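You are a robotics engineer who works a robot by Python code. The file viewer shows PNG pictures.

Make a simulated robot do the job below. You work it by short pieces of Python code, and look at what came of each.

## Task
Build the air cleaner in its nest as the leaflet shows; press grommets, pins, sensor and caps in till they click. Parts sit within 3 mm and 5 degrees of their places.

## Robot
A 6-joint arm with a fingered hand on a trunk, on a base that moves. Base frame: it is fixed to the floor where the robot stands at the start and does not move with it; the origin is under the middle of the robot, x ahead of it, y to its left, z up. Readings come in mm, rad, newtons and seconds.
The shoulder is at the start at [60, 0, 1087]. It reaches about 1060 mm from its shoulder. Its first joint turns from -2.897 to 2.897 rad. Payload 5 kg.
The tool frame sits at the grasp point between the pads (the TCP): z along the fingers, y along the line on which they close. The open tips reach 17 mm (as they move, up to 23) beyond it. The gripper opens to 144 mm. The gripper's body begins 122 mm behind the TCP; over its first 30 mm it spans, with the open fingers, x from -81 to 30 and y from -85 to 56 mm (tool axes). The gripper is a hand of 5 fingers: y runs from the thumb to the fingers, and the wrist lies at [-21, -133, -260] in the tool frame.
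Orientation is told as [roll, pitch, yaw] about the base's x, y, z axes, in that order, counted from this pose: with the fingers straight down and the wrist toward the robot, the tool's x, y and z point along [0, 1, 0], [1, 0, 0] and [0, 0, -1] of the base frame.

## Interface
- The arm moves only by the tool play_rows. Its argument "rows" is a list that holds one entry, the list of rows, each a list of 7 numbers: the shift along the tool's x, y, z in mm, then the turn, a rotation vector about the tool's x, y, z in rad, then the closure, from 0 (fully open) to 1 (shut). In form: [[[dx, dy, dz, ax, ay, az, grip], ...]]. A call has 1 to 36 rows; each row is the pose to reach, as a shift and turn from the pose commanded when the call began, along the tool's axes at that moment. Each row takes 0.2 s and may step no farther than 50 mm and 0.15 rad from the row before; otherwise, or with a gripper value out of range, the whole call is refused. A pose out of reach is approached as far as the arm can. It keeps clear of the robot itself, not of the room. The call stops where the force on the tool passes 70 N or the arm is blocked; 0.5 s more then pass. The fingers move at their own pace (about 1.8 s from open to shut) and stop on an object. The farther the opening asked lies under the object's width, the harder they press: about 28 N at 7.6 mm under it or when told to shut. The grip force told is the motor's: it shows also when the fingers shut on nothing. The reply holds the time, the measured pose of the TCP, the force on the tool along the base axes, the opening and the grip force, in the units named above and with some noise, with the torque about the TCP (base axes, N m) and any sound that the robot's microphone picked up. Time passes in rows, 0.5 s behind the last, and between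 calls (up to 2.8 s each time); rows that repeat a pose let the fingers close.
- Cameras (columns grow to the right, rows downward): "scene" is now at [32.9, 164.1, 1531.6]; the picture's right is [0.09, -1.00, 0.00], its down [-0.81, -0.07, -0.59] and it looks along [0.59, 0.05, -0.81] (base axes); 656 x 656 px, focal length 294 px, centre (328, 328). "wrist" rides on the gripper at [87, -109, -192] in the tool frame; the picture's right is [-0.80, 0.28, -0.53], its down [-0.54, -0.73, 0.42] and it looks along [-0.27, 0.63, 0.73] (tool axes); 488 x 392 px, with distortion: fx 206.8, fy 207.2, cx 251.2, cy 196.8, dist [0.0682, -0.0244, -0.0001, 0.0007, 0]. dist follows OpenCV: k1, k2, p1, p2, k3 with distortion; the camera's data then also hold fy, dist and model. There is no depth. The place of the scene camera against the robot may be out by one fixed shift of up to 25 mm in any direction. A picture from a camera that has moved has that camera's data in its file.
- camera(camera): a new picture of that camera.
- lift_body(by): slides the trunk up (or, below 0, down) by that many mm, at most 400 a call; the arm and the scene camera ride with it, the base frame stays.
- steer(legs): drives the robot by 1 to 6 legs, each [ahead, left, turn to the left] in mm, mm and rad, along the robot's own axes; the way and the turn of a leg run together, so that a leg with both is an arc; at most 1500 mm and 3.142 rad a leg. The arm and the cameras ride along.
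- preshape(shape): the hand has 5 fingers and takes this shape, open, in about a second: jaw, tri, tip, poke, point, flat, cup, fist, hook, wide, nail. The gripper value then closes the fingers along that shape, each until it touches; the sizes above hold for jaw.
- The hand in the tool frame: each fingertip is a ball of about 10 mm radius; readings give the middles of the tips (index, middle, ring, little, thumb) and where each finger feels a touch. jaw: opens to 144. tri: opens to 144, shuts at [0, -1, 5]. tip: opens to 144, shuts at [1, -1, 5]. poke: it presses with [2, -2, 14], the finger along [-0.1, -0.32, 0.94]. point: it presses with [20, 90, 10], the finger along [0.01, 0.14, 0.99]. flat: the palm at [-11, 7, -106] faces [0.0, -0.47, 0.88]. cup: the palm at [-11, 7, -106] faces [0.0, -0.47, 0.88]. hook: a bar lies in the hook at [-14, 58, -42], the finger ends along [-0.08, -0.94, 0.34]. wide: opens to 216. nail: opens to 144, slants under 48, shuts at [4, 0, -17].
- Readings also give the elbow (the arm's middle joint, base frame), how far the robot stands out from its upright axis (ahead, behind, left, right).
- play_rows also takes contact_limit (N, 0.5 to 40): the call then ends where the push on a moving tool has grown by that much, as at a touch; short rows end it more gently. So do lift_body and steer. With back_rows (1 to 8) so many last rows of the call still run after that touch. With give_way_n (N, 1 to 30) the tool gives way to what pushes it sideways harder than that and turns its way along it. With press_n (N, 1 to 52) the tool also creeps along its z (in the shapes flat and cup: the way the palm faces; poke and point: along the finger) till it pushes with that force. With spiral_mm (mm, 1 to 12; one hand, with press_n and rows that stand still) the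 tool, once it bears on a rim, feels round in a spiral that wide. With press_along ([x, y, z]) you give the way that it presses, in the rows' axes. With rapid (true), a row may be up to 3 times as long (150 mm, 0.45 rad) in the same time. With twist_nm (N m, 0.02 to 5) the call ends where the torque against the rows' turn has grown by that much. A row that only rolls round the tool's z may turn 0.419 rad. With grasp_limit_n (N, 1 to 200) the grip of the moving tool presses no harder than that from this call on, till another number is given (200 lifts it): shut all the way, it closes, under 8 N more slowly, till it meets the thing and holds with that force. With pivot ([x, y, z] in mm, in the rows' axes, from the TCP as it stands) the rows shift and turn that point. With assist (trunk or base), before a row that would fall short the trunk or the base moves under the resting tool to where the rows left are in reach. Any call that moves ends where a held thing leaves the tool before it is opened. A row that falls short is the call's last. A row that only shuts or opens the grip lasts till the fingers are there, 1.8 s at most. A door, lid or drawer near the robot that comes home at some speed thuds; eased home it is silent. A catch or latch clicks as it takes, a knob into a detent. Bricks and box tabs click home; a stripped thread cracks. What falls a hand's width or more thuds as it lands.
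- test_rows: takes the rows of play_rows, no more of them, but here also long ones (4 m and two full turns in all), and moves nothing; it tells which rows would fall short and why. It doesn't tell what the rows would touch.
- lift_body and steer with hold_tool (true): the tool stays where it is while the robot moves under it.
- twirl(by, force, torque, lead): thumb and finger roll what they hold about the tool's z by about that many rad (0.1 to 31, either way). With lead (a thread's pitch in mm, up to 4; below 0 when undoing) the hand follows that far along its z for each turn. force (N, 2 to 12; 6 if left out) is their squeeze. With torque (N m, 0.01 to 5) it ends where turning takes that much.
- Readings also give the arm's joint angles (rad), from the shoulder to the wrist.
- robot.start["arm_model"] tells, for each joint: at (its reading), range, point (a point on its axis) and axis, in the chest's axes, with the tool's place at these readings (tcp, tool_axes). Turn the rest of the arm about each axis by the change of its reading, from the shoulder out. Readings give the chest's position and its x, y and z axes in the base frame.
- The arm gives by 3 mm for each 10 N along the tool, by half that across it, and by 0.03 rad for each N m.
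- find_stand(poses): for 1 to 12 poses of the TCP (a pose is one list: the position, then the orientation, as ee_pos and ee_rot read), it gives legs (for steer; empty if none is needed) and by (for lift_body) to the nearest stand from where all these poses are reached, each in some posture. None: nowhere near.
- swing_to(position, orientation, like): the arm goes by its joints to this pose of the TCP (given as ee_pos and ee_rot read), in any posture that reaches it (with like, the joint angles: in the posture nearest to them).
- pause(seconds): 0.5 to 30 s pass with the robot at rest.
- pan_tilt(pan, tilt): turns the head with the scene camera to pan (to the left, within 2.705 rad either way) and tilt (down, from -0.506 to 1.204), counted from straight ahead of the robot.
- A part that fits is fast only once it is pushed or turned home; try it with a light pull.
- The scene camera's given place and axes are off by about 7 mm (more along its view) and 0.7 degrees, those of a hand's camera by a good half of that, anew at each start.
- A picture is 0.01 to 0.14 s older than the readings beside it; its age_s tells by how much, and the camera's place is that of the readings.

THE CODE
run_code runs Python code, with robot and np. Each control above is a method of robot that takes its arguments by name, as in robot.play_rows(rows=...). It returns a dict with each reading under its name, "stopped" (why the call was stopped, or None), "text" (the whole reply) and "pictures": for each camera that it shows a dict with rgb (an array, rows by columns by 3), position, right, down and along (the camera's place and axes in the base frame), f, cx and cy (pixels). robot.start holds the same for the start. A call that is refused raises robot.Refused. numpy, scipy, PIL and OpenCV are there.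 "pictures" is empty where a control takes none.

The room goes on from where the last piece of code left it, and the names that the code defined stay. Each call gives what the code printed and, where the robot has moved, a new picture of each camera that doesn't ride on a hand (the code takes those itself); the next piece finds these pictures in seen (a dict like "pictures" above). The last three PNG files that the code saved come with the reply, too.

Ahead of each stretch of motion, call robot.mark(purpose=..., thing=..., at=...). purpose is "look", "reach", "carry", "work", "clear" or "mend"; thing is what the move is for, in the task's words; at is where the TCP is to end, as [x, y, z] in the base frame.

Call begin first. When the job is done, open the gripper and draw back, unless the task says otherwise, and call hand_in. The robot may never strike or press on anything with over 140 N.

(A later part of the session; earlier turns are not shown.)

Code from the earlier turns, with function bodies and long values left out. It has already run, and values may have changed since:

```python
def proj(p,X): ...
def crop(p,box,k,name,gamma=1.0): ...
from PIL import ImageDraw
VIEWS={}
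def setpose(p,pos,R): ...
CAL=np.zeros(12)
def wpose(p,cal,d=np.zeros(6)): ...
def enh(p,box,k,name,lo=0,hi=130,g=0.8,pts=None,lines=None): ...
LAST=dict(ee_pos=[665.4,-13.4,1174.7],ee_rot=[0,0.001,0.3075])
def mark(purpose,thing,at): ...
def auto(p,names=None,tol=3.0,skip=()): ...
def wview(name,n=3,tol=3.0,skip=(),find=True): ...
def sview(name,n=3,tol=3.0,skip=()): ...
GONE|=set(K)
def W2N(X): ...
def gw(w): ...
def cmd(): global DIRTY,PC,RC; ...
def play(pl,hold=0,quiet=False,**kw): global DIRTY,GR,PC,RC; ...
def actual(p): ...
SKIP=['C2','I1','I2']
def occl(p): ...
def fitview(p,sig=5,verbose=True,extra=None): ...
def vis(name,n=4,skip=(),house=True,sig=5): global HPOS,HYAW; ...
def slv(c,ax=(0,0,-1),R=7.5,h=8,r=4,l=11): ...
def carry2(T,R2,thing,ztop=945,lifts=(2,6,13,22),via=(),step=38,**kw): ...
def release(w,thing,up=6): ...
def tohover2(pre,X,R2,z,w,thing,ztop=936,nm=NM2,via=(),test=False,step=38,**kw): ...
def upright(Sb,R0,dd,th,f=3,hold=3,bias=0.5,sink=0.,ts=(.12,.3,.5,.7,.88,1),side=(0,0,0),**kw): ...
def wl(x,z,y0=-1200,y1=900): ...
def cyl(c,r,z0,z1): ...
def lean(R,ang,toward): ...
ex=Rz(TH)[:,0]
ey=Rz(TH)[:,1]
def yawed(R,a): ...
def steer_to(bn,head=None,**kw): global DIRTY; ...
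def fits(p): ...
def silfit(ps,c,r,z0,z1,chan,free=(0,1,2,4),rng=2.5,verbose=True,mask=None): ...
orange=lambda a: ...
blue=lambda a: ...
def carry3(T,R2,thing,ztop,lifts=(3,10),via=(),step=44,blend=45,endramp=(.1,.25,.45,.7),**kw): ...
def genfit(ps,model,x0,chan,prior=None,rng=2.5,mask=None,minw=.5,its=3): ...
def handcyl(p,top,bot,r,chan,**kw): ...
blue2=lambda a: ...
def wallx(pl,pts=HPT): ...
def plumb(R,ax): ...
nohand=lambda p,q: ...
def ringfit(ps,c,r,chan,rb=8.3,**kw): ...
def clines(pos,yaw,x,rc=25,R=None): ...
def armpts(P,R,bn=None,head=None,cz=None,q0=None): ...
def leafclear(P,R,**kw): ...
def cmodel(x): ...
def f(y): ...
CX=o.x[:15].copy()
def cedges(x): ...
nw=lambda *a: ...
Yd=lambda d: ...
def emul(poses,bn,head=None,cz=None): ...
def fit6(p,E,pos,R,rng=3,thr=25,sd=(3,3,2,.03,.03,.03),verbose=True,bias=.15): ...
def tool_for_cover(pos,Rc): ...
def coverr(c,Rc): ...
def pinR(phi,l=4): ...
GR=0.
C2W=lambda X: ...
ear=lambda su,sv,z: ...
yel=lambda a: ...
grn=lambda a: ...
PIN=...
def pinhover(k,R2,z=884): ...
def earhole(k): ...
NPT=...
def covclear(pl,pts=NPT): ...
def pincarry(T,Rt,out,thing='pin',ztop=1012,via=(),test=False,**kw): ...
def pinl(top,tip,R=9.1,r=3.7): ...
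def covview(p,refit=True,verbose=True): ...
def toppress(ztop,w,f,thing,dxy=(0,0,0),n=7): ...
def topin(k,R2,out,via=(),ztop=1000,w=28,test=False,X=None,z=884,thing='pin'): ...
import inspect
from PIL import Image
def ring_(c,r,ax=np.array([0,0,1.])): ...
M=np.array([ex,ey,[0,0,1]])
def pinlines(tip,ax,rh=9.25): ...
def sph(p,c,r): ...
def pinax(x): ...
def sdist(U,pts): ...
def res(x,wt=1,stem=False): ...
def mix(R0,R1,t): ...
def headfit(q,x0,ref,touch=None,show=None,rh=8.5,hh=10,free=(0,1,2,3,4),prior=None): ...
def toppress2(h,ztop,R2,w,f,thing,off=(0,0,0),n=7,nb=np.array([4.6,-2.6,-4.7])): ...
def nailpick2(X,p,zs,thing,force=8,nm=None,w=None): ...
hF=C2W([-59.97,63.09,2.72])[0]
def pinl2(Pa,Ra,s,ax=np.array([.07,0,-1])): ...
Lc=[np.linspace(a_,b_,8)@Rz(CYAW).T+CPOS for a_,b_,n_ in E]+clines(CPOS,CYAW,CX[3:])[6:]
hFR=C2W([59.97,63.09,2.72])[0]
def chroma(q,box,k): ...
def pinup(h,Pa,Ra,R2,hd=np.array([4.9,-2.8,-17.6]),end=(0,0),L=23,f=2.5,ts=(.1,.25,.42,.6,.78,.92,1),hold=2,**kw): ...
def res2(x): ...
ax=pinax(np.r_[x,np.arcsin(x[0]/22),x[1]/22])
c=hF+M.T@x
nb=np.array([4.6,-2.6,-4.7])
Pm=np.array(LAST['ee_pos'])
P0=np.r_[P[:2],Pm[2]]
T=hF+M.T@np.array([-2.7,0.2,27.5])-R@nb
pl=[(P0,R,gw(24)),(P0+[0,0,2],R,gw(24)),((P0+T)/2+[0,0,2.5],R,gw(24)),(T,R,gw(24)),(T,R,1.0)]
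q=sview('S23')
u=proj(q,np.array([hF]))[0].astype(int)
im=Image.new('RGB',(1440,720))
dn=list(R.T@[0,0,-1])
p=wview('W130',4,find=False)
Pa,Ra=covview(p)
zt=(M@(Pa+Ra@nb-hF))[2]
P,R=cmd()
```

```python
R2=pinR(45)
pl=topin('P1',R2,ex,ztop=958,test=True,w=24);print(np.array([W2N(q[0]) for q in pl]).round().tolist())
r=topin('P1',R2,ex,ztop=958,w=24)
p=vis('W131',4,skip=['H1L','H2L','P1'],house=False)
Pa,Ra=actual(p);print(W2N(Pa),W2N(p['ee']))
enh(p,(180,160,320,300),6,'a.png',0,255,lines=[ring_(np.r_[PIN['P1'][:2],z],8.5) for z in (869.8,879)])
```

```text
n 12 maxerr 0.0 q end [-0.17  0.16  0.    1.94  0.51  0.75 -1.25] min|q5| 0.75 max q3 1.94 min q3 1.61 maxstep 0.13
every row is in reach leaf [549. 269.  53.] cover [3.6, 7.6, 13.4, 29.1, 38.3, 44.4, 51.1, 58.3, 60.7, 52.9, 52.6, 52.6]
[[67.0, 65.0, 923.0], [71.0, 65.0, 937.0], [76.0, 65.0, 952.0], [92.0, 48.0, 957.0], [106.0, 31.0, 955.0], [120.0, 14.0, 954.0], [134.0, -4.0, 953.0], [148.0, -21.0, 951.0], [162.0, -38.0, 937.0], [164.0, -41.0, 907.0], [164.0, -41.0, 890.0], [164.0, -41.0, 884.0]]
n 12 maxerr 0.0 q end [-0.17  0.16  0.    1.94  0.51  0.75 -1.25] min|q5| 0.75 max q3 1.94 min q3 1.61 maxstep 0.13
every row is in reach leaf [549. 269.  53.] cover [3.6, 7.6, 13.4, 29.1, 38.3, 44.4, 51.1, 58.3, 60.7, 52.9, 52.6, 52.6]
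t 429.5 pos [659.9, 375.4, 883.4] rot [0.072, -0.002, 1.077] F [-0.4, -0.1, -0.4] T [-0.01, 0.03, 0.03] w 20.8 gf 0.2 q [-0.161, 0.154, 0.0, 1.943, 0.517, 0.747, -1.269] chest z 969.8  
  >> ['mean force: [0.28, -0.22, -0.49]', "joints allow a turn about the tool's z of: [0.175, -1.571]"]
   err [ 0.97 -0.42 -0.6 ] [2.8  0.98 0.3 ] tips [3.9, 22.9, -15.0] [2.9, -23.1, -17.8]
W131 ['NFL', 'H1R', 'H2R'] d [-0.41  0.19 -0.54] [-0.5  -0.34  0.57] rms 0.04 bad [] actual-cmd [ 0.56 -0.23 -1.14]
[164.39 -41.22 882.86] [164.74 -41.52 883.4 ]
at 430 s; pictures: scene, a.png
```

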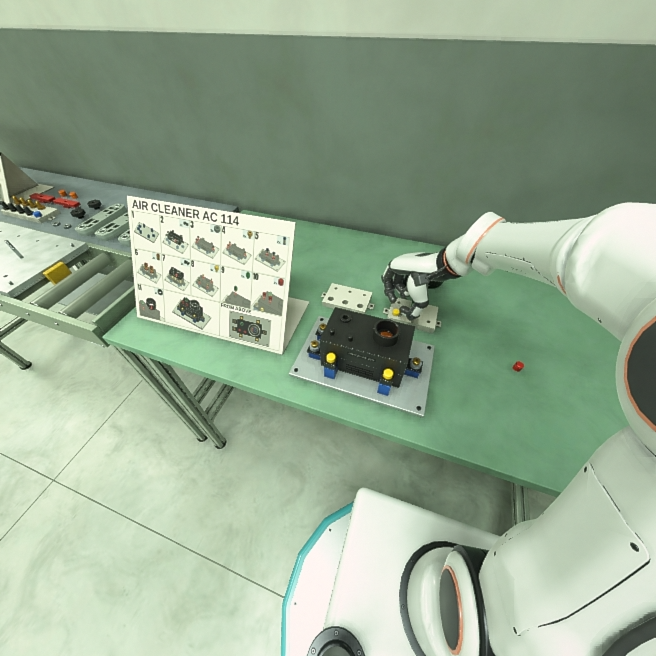

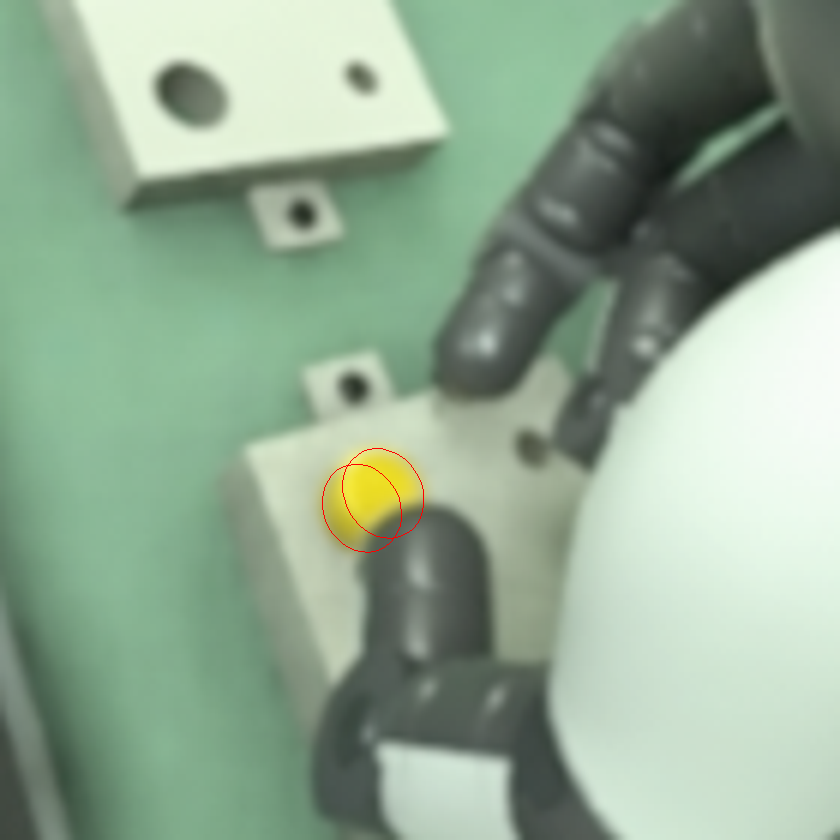

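```python
r=nailpick2(np.r_[PIN['P1'][:2],875],p,869.8,'pin',force=8,nm=np.array([4.6,-2.6,-11]))
p=vis('W132',4,skip=['H1L','H2L','P1'],house=False)
Pa,Ra=actual(p);print(Ra.T@(np.r_[PIN['P1'][:2],879.3]-Pa),Ra.T@(np.r_[PIN['P1'][:2],879.3-26.5]-Pa))
enh(p,(222,212,272,262),12,'a.png',0,255,lines=[ring_(np.r_[PIN['P1'][:2],z],8.5) for z in (869.8,879.3)])
GONE.add('P1');s=np.array([3.2,-2.4,9.5]);Rt=pinR(90,22);T=hFR+[0,0,7]-Rt@s
pl=pincarry(T,Rt,ex,ztop=960,test=True);print(np.array([W2N(q[0]) for q in pl]).round().tolist(),[covclear([q],NPT[1:]) for q in pl[-4:]])
```

```text
t 432.0 pos [659.4, 376.9, 862.3] rot [0.072, -0.002, 1.077] F [-0.1, -1.0, 3.2] T [0.01, -0.01, 0.01] w 12.5 gf 8.1 q [-0.164, 0.18, 0.0, 1.967, 0.574, 0.702, -1.311] chest z 969.8  
  >> ['mean force: [0.28, -0.19, 3.15]', 'touch: [[6.4, 7.3, -14.2], -, -, -, [3.7, -10.9, -14.7]]', "joints allow a turn about the tool's z of: [0.175, -1.571]"]
   err [ 0.75  0.29 -5.1 ] [2.8  0.98 0.3 ] tips [4.3, 13.8, -15.5] [2.7, -18.6, -18.3]
W132 ['NFL', 'H1R', 'H2R'] d [-0.23 -0.19 -1.05] [-0.72 -2.26  1.88] rms 0.22 bad [] actual-cmd [0.65 0.3  0.28]
[  4.87  -2.84 -17.77] [ 3.03 -2.91  8.67]
n 16 maxerr 0.0 q end [-0.09  0.35  0.    1.62  0.12  1.81 -2.07] min|q5| 0.70 max q3 1.97 min q3 1.52 maxstep 0.18
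every row is in reach leaf [543. 354. 168.] cover [43.6, 47.5, 52.3, 52.3, 52.3, 53.6, 60.4, 58.8, 55.3, 52.3, 47.9, 34.5, 22.7, 9.3, 5.1, 3.7]
[[164.0, -40.0, 863.0], [164.0, -40.0, 867.0], [164.0, -40.0, 874.0], [164.0, -40.0, 883.0], [164.0, -40.0, 895.0], [164.0, -40.0, 914.0], [159.0, -41.0, 936.0], [147.0, -44.0, 946.0], [136.0, -47.0, 950.0], [124.0, -49.0, 953.0], [113.0, -52.0, 956.0], [100.0, -54.0, 957.0], [89.0, -56.0, 956.0], [75.0, -57.0, 945.0], [71.0, -57.0, 936.0], [70.0, -57.0, 932.0]] [(27.3, 0, 0), (13.3, 0, 0), (9.1, 0, 0), (7.7, 0, 0)]
at 432 s; pictures: scene, a.png
```

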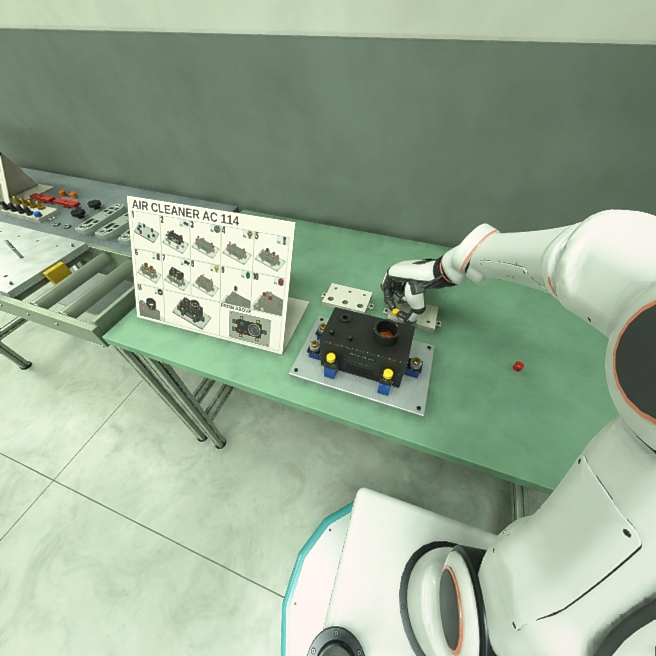

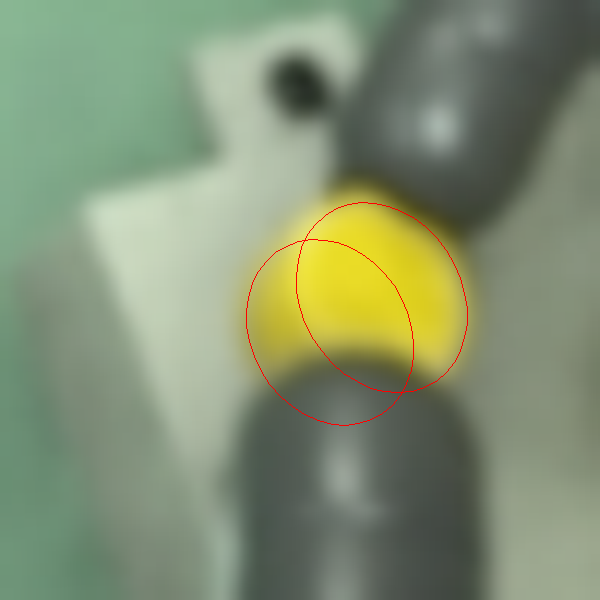

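```python
r=pincarry(T,Rt,ex,ztop=960)
p=wview('W133',10,find=False);Pa,Ra=covview(p)
print('tip-hole',M@(Pa+Ra@s-hFR))
def pinl2(Pa,Ra,s,ax=np.array([.07,0,-1])):
    a=Ra@ax/np.linalg.norm(ax);t=Pa+Ra@s;return [ring_(t,3.5,a),ring_(t+17*a,8.5,a),ring_(t+26.5*a,8.5,a)]
a=enh(p,(217,212,277,272),15,None,0,160,lines=pinl2(Pa,Ra,s)+[ring_(hFR,4.4)]);b=enh(p,(217,212,277,272),15,None,0,110)
im=Image.new('RGB',(1800,900));im.paste(a,(0,0));im.paste(b,(900,0));im.save('a.png')
enh(p,(60,40,330,330),3.6,'b.png',0,200,lines=Lc)
```

```text
n 16 maxerr 0.0 q end [-0.09  0.35  0.    1.62  0.12  1.81 -2.07] min|q5| 0.70 max q3 1.97 min q3 1.52 maxstep 0.18
every row is in reach leaf [543. 354. 168.] cover [43.6, 47.5, 52.3, 52.3, 52.3, 53.6, 60.4, 58.8, 55.3, 52.3, 47.9, 34.5, 22.7, 9.3, 5.1, 3.7]
t 435.7 pos [574.7, 333.6, 932.9] rot [0.388, 0.001, 1.861] F [-0.4, -0.7, -0.1] T [0.0, 0.0, -0.04] w 11.7 gf 3.9 q [-0.087, 0.351, 0.0, 1.616, 0.115, 1.813, -2.068] chest z 969.8  
  >> ['touch: [[4.9, 6.4, -14.9], -, -, -, [4.9, -10.8, -15.3]]', "joints allow a turn about the tool's z of: [3.316, -0.698]"]
   err [ 1.62 -0.02  1.27] [-2.11  3.57 -1.1 ] tips [3.9, 14.9, -16.3] [2.7, -18.6, -18.3]
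fit6 n 99 [ 2.51 -2.28  2.17] [ 2.45 -2.67  7.24] bias 0.08 med 0.10 sd [0.71 0.63 0.87 6.33 2.88 3.93]
tip-hole [-0.62  1.98  6.01]
at 436 s; pictures: scene, a.png, b.png
```

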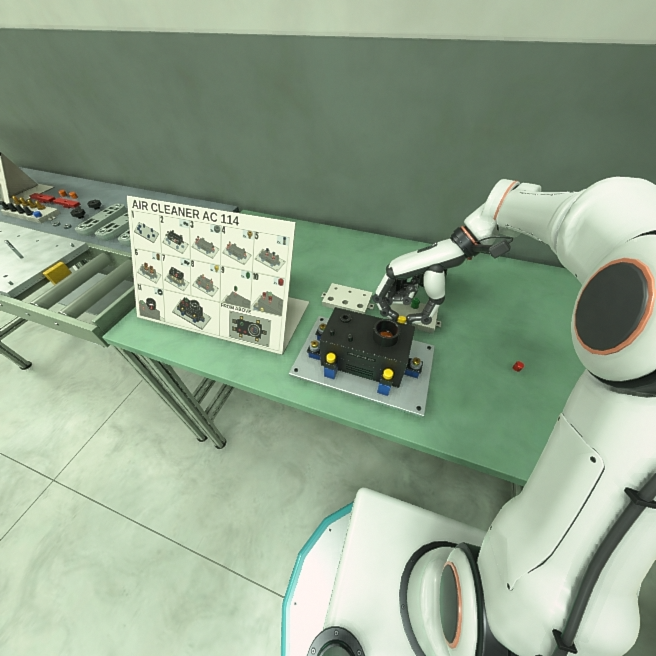

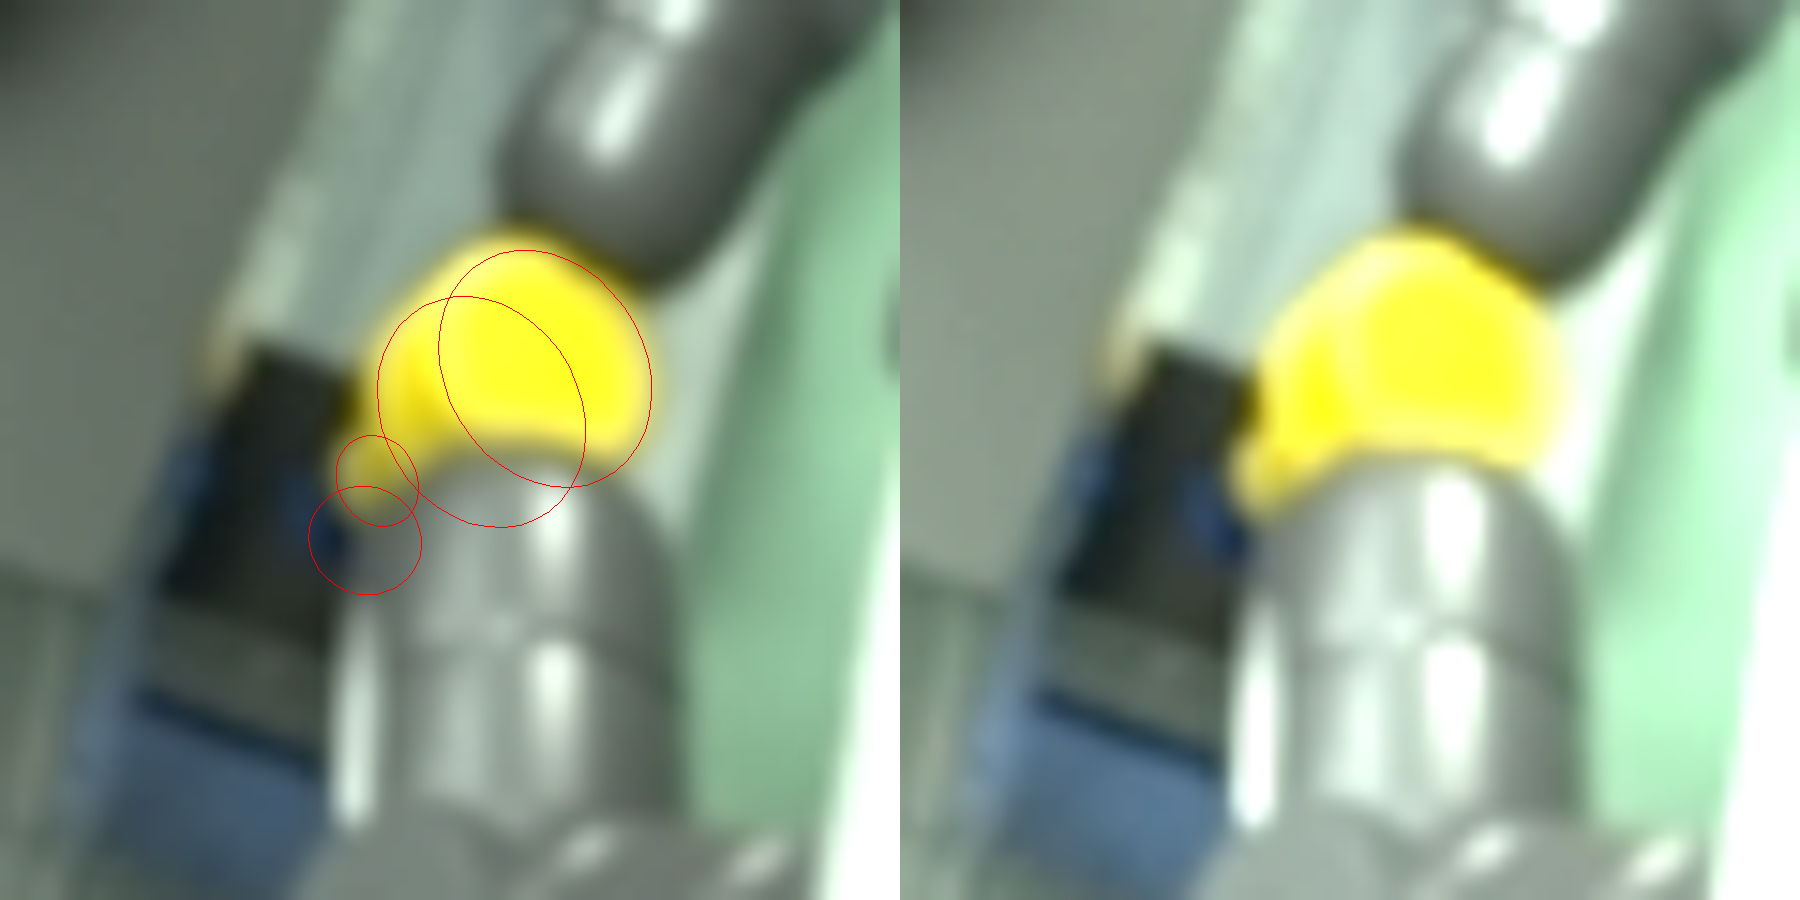

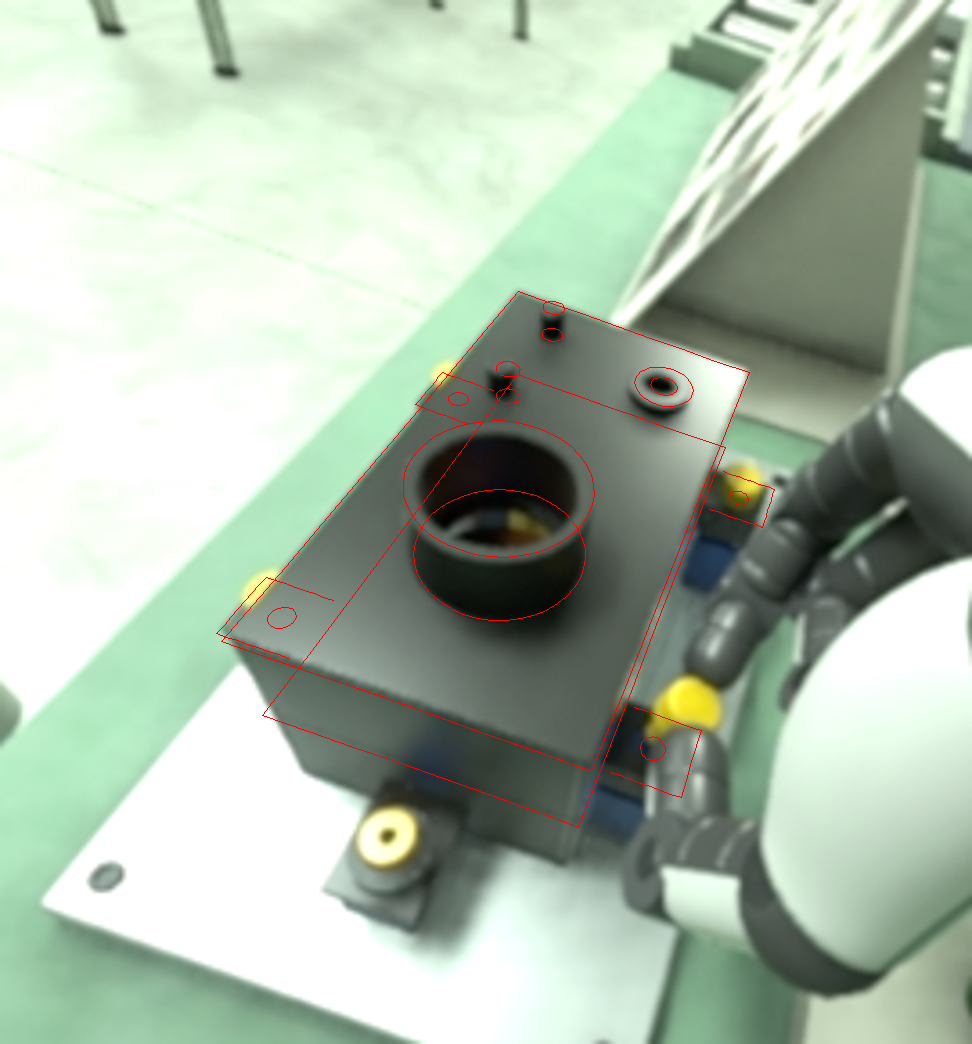

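```python
p['d']=np.zeros(6);setpose(p,*wpose(p,CAL));auto(p,skip=list(SKIP)+['H1L','H2L'],tol=3.5);occl(p);fitview(p,5)
Pa,Ra=actual(p);print('tip-hole',M@(Pa+Ra@s-hFR))
a=enh(p,(217,212,277,272),15,None,0,160,lines=Lc+[ring_(hFR,4.4)]);b=enh(p,(100,100,300,300),4.5,None,0,200,lines=Lc)
im=Image.new('RGB',(1800,900));im.paste(a,(0,0));im.paste(b,(900,0));im.save('a.png')
```

```text
W133 ['NFR', 'NNL', 'NNR', 'H2R'] d [-0.79 -1.26  0.24] [6.27 2.97 2.6 ] rms 0.32 bad ['NNL'] actual-cmd [ 0.83 -1.28  1.51]
tip-hole [ 0.4  -1.42  8.52]
at 436 s; pictures: a.png
```

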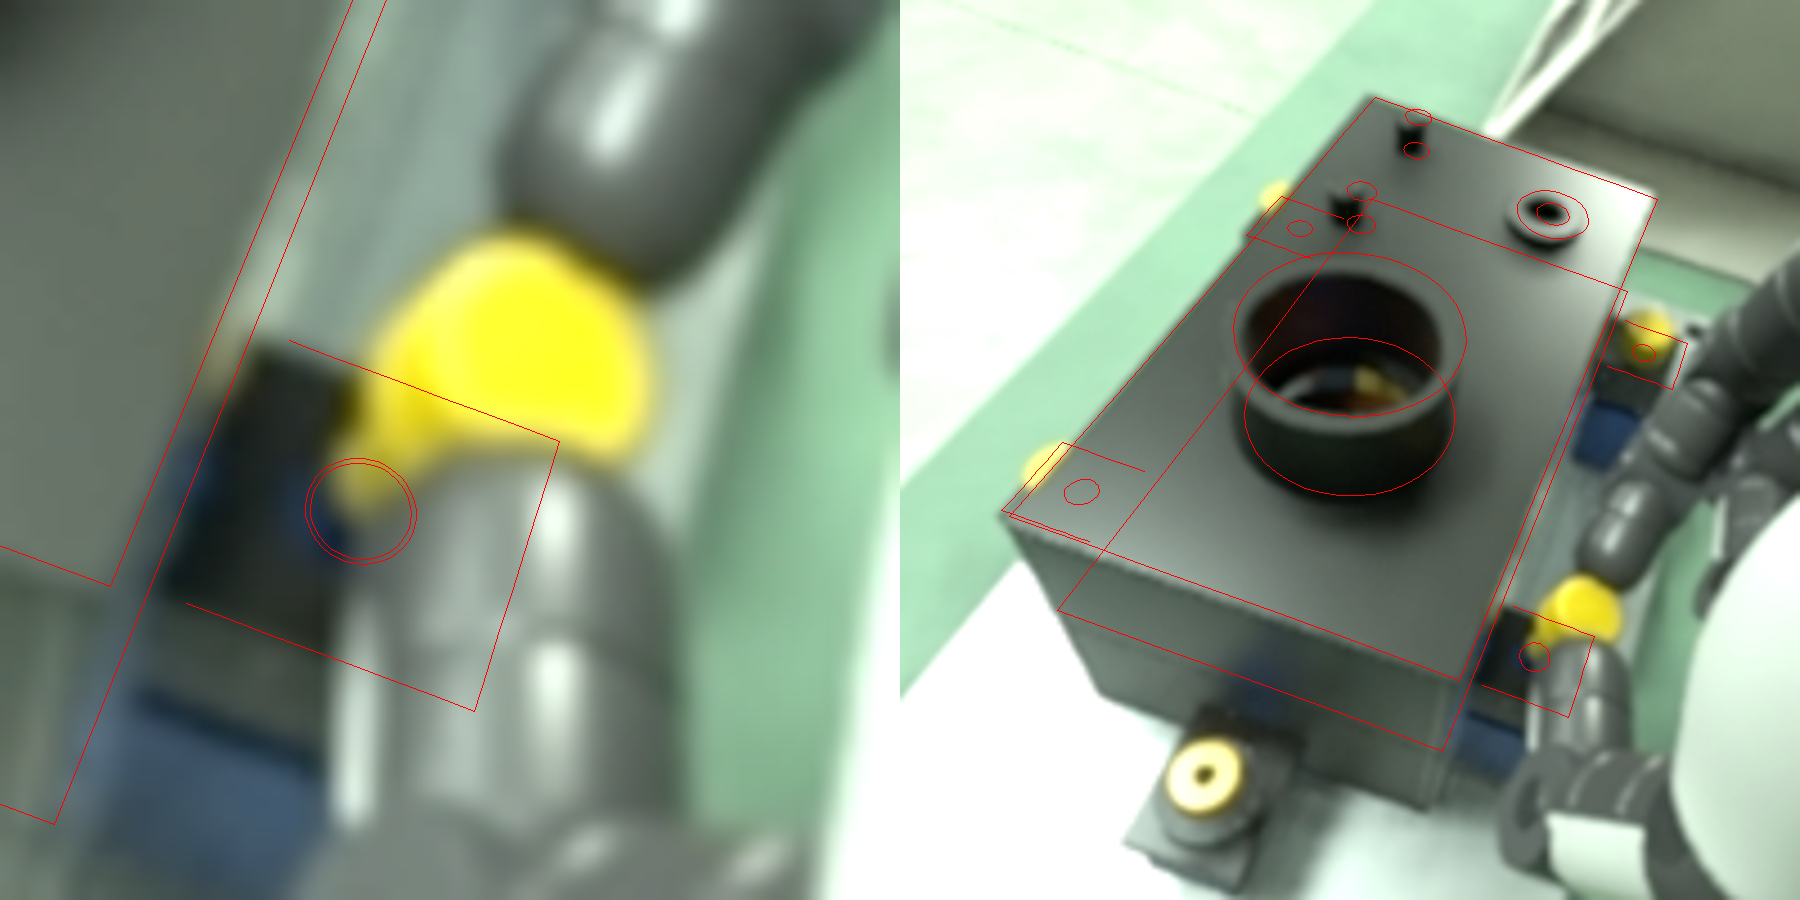

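```python
P,R=cmd();dn=list(R.T@[0,0,-1]);T=P-1.6*ex-0.1*ey-[0,0,4.6]
mark('work','pin',T-[0,0,14])
play([(P+(T-P)*t,R,GR) for t in (.55,1)],quiet=True);print(M@(np.array(LAST['ee_pos'])+R@s-hFR))
r=play([(T+ex*s_-[0,0,z_],R,GR) for s_,z_ in ((0,1),(0,2),(0,2.3),(.6,2.5),(1.2,2.7),(1.8,2.9))],hold=2,press_n=2,press_along=dn)
print(M@(np.array(LAST['ee_pos'])+R@s-hFR))
def vis2(name,n=6):
    p=wview(name,n,find=False);auto(p,skip=list(SKIP)+['H1L','H2L'],tol=3.5);occl(p);fitview(p,5);return p
p=vis2('W134');Pa,Ra=actual(p);print('tip-hole',M@(Pa+Ra@s-hFR))
enh(p,(217,212,277,272),12,'a.png',0,160,lines=Lc+[ring_(hFR,4.4)])
```

```text
[-0.61  0.68  3.17]
t 438.5 pos [573.8, 334.0, 920.9] rot [0.386, 0.003, 1.861] F [-0.1, -0.8, 2.1] T [0.01, 0.0, -0.03] w 11.6 gf 3.1 q [-0.087, 0.361, 0.0, 1.63, 0.129, 1.787, -2.07] chest z 969.8  
  >> ['mean force: [-0.4, -0.11, 1.02]', 'touch: [[5.4, 7.0, -16.4], -, -, -, [5.8, -10.6, -16.6]]', "joints allow a turn about the tool's z of: [3.316, -0.698]"]
   err [ 0.5   0.42 -3.23] [-3.46  1.08 -1.1 ] tips [3.7, 13.8, -15.9] [2.7, -18.6, -18.3]
[ 0.8   0.16 -3.73]
W134 ['NFL', 'NFR', 'NNL', 'NNR', 'H2R'] d [-0.19 -0.95  0.79] [ 1.25 -0.75  3.06] rms 0.62 bad ['NFL'] actual-cmd [-0.33 -1.41  0.15]
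tip-hole [ 0.34 -0.71 -2.93]
at 439 s; pictures: scene, a.png
```

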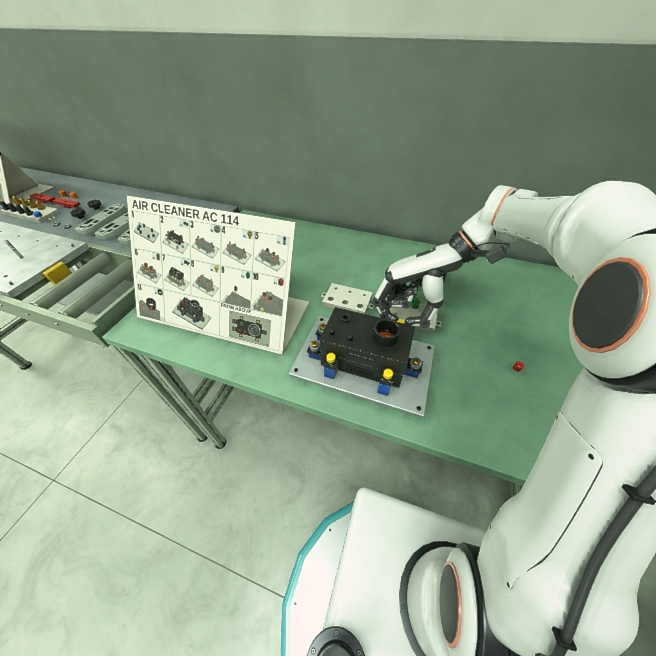

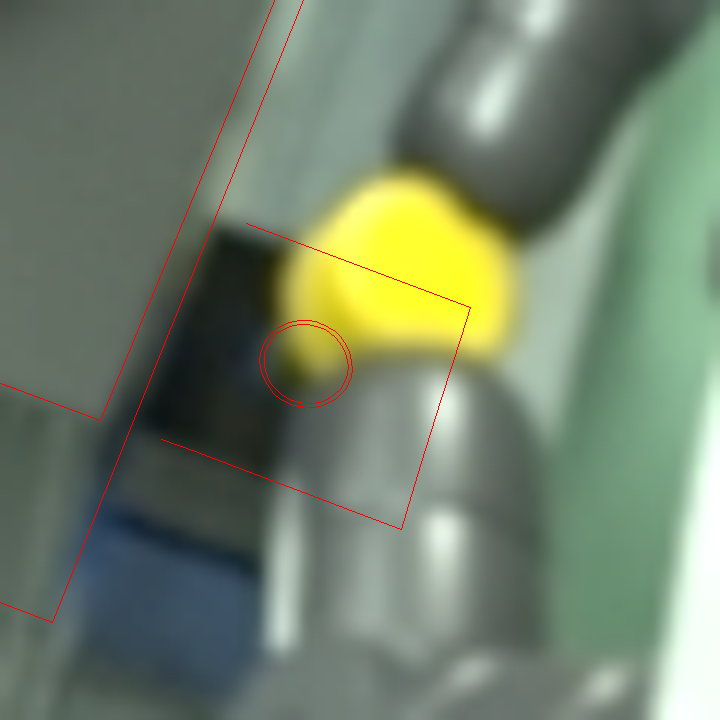

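```python
def pinup(h,Pa,Ra,R2,hd=np.array([4.9,-2.8,-17.6]),end=(0,0),L=23,f=2.5,ts=(.1,.25,.42,.6,.78,.92,1),hold=2,sink=0,thing='pin',**kw):
    P,R=cmd();c0=M@(Pa+Ra@hd-h);e=(P+R@hd)-(Pa+Ra@hd);e[2]=np.array(LAST['ee_pos'])[2]-Pa[2]
    d0=c0[:2]-end;a0=np.linalg.norm(d0);pl=[];z0=np.sqrt(L*L-a0*a0)
    for t in ts:
        d=d0*(1-t);c=np.r_[d+end,c0[2]+np.sqrt(L*L-d@d)-z0-sink*t];Ri=mix(R,R2,t);pl.append((h+M.T@c+e-Ri@hd,Ri,GR))
    print('head from',c0);mark('work',thing,pl[-1][0]-[0,0,6])
    return play(pl,hold=hold,press_n=f,press_along=list(R.T@[0,0,-1]),**kw)
r=pinup(hFR,Pa,Ra,pinR(90,9),hd=np.array([5.4,-2.8,-17.3]),end=np.array([-.4,-.7]),f=2,sink=1,grasp_limit_n=14)
p=vis2('W135');Pa,Ra=actual(p);print('head',M@(Pa+Ra@[5.4,-2.8,-17.3]-hFR))
zt=(M@(Pa+Ra@[5.4,-2.8,-17.3]-hFR))[2]
enh(p,(217,207,277,267),12,'a.png',0,200,lines=[ring_(hFR+[0,0,z],8.5) for z in (zt-10,zt)])
```

```text
head from [ 8.36 -1.07 22.74]
t 440.5 pos [569.7, 333.0, 920.7] rot [0.159, 0.0, 1.86] F [3.3, 0.0, 2.7] T [0.01, -0.02, 0.0] w 7.8 gf 13.8 q [-0.101, 0.188, 0.0, 1.815, 0.246, 1.527, -2.096] chest z 969.8  
  >> ['mean force: [1.89, 0.44, 2.84]', 'touch: [[6.3, 6.9, -15.6], -, -, -, [5.5, -9.9, -14.3]]', "joints allow a turn about the tool's z of: [4.189, -0.698]"]
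   err [ 0.33 -0.48 -1.07] [-0.55  1.84 -2.1 ] tips [5.1, 10.2, -15.9] [3.1, -16.7, -18.3]
W135 ['NFR', 'NNR', 'H2R'] d [ 0.03 -0.61 -1.02] [0.1  0.41 2.81] rms 0.06 bad [] actual-cmd [ 0.52 -1.59  0.9 ]
head [ 0.39 -0.6  20.61]
at 441 s; pictures: scene, a.png
```

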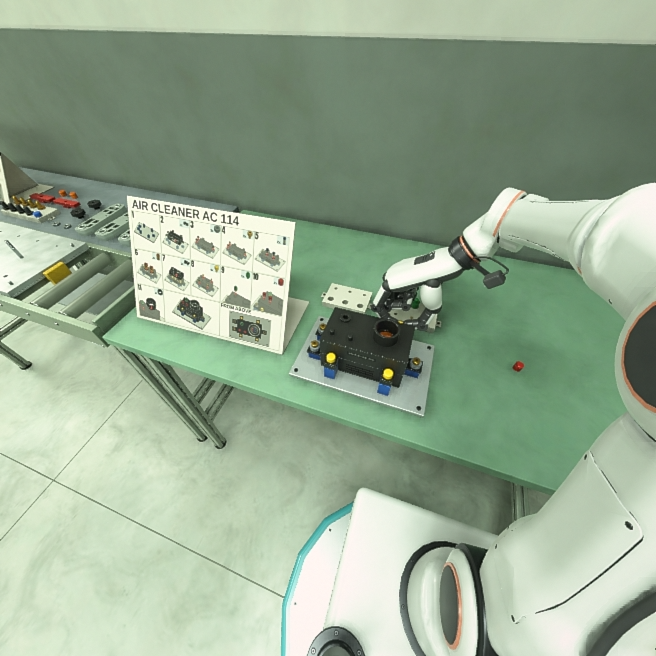

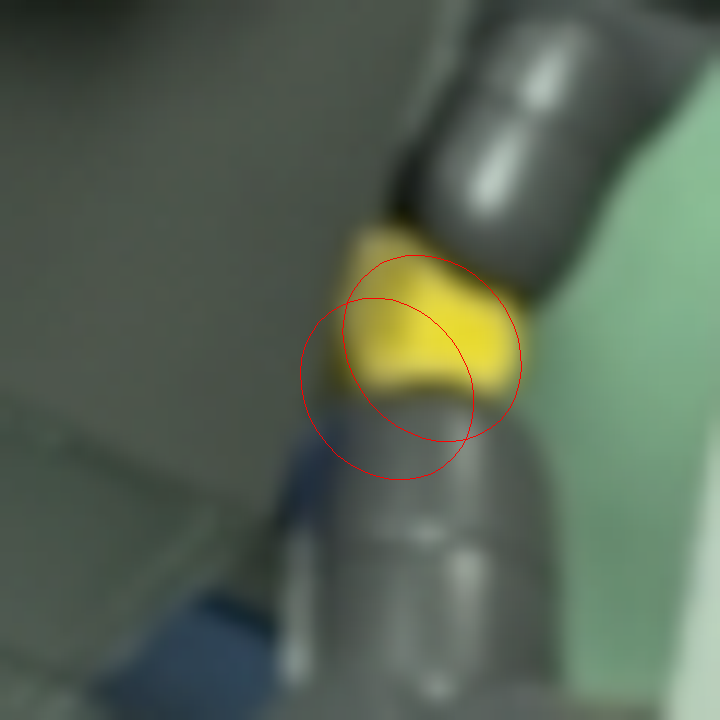

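```python
r=toppress2(hFR,938,pinR(90,8),24,24,'pin',off=-0.7*ex+0.5*ey,n=8)
```

```text
t 445.2 pos [571.5, 334.6, 919.1] rot [0.137, 0.0, 1.857] F [3.5, -0.5, 24.9] T [-0.1, 0.11, 0.0] w 0.0 gf 13.7 q [-0.103, 0.178, 0.0, 1.826, 0.258, 1.501, -2.094] chest z 970.5  
  >> ['mean force: [3.78, 0.59, 18.19]', 'touch: [[5.6, 0.9, -11.6], -, -, -, [3.2, -5.8, -12.0]]', "joints allow a turn about the tool's z of: [5.061, -0.873]", 'heard: snap']
   err [  1.81   1.27 -12.11] [ 0.75 -2.52 -5.1 ] tips [5.7, 5.5, -17.8] [3.0, -10.7, -19.1]
at 445 s; pictures: scene
```

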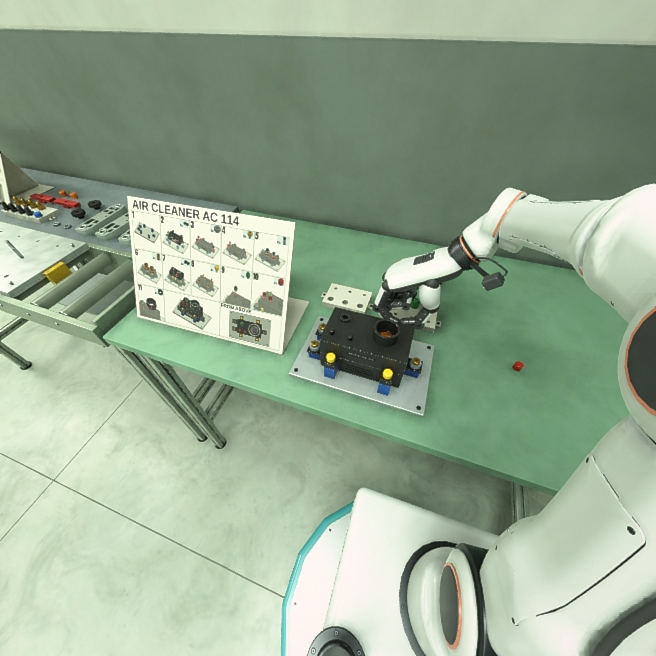

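```python
SE=nw(204.5,-81.5,882)
cands=[]
for n,q in VIEWS.items():
    if q['kind']!='w': continue
    try: u=proj(q,np.array([SE]))[0]
    except Exception: continue
    d=np.linalg.norm(q['position']-SE)
    if 20<u[0]<468 and 20<u[1]<372 and (SE-q['position'])@q['along']>50:
        g=q['rgb'][int(u[1])-5:int(u[1])+6,int(u[0])-5:int(u[0])+6].astype(float);fr=np.mean((g[...,1]-g[...,0]>45)&(g[...,1]-g[...,2]>35))
        if fr>.6: cands.append((d,n,u))
cands.sort(key=lambda t:t[0]);print([(round(d),n) for d,n,u in cands])
ims=[]
for d,n,u in cands[:18]:
    u=u.astype(int);im=enh(VIEWS[n],(u[0]-25,u[1]-25,u[0]+25,u[1]+25),6,None,0,230,1);ImageDraw.Draw(im).text((4,4),n,fill='red');ims.append(im)
im=Image.new('RGB',(1800,900));[im.paste(x_,(300*(i%6),300*(i//6))) for i,x_ in enumerate(ims)];im.save('a.png')
q=sview('S24',8) if 'n' in inspect.signature(sview).parameters else sview('S24')
crop(q,(125,190,305,360),7,'b.png')
```

```text
[(227, 'W109'), (229, 'W101'), (247, 'W100'), (283, 'W21'), (283, 'W99'), (285, 'W20'), (297, 'W22'), (298, 'W14'), (298, 'W13'), (299, 'W15'), (303, 'W16'), (304, 'W12'), (309, 'W19'), (309, 'W133'), (313, 'W11'), (314, 'W18'), (316, 'W84'), (317, 'W17'), (337, 'W83'), (343, 'W74'), (358, 'W72'), (366, 'W71'), (373, 'W25'), (374, 'W29'), (374, 'W28'), (375, 'W24'), (376, 'W26'), (376, 'W103'), (377, 'W31'), (377, 'W27'), (377, 'W104'), (378, 'W23'), (378, 'W33'), (379, 'W30'), (380, 'W32'), (381, 'W73'), (385, 'W102'), (388, 'W82'), (393, 'W34'), (402, 'W115'), (402, 'W81'), (404, 'W113'), (404, 'W114'), (405, 'W90'), (410, 'W98'), (411, 'W97'), (418, 'W96'), (427, 'W118'), (429, 'W117'), (432, 'W112'), (432, 'W116'), (435, 'W111'), (437, 'W110'), (457, 'W89'), (488, 'W2'), (602, 'W1')]
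S24 ['NFL', 'NFR', 'NNL', 'NNR', 'H1L', 'H1R', 'H2R', 'C1', 'C2']
at 445 s; pictures: a.png, b.png
```

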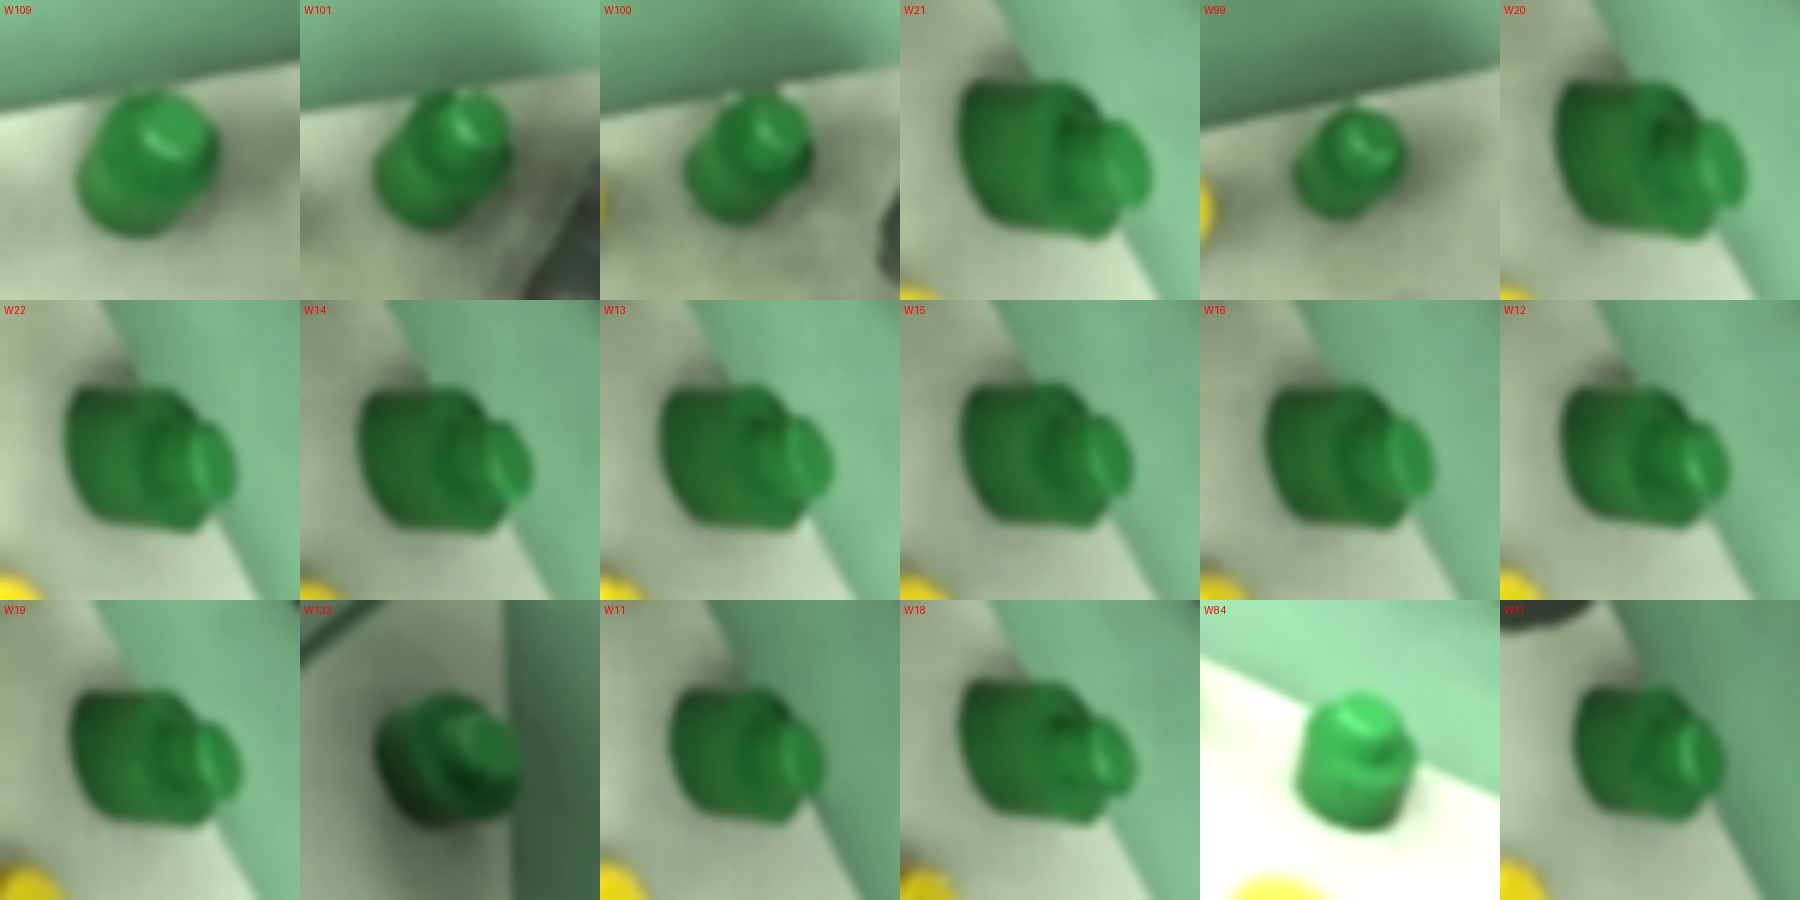

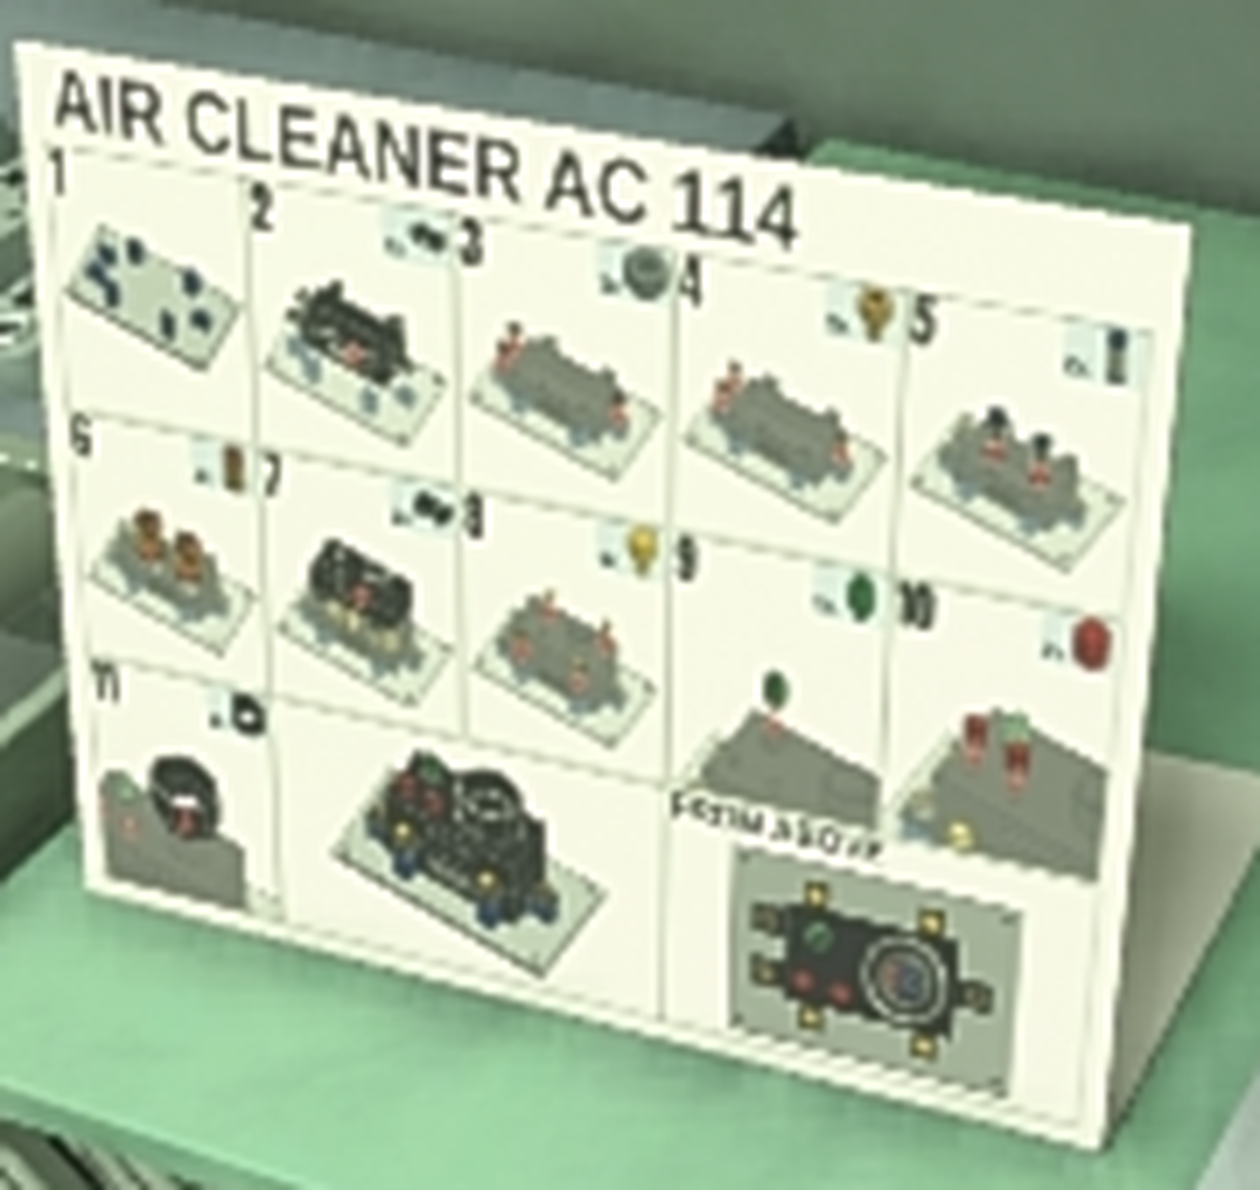

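```python
names=['W110','W114','W116','W121','W125','W127','W129','W103','W107']
def sheet(names,c,lines,half=22,k=8,name='a.png',hi_=130,cols=5):
    ims=[]
    for n in names:
        q=VIEWS[n];u=proj(q,np.array([c]))[0].astype(int);im=enh(q,(u[0]-half,u[1]-half,u[0]+half,u[1]+half),k,None,0,hi_,lines=lines);ImageDraw.Draw(im).text((4,4),n,fill='red');ims.append(im)
    w=ims[0].width;im=Image.new('RGB',(w*cols,w*((len(ims)-1)//cols+1)));[im.paste(x_,(w*(i%cols),w*(i//cols))) for i,x_ in enumerate(ims)];im.save(name)
B=C2W(cmodel(CX[3:])['s'])[0];print(W2N(B))
sheet(names,B,[ring_(B,11.5),ring_(B,5.3)])
```

```text
[ 22.36  57.79 962.19]
at 445 s; pictures: a.png
```

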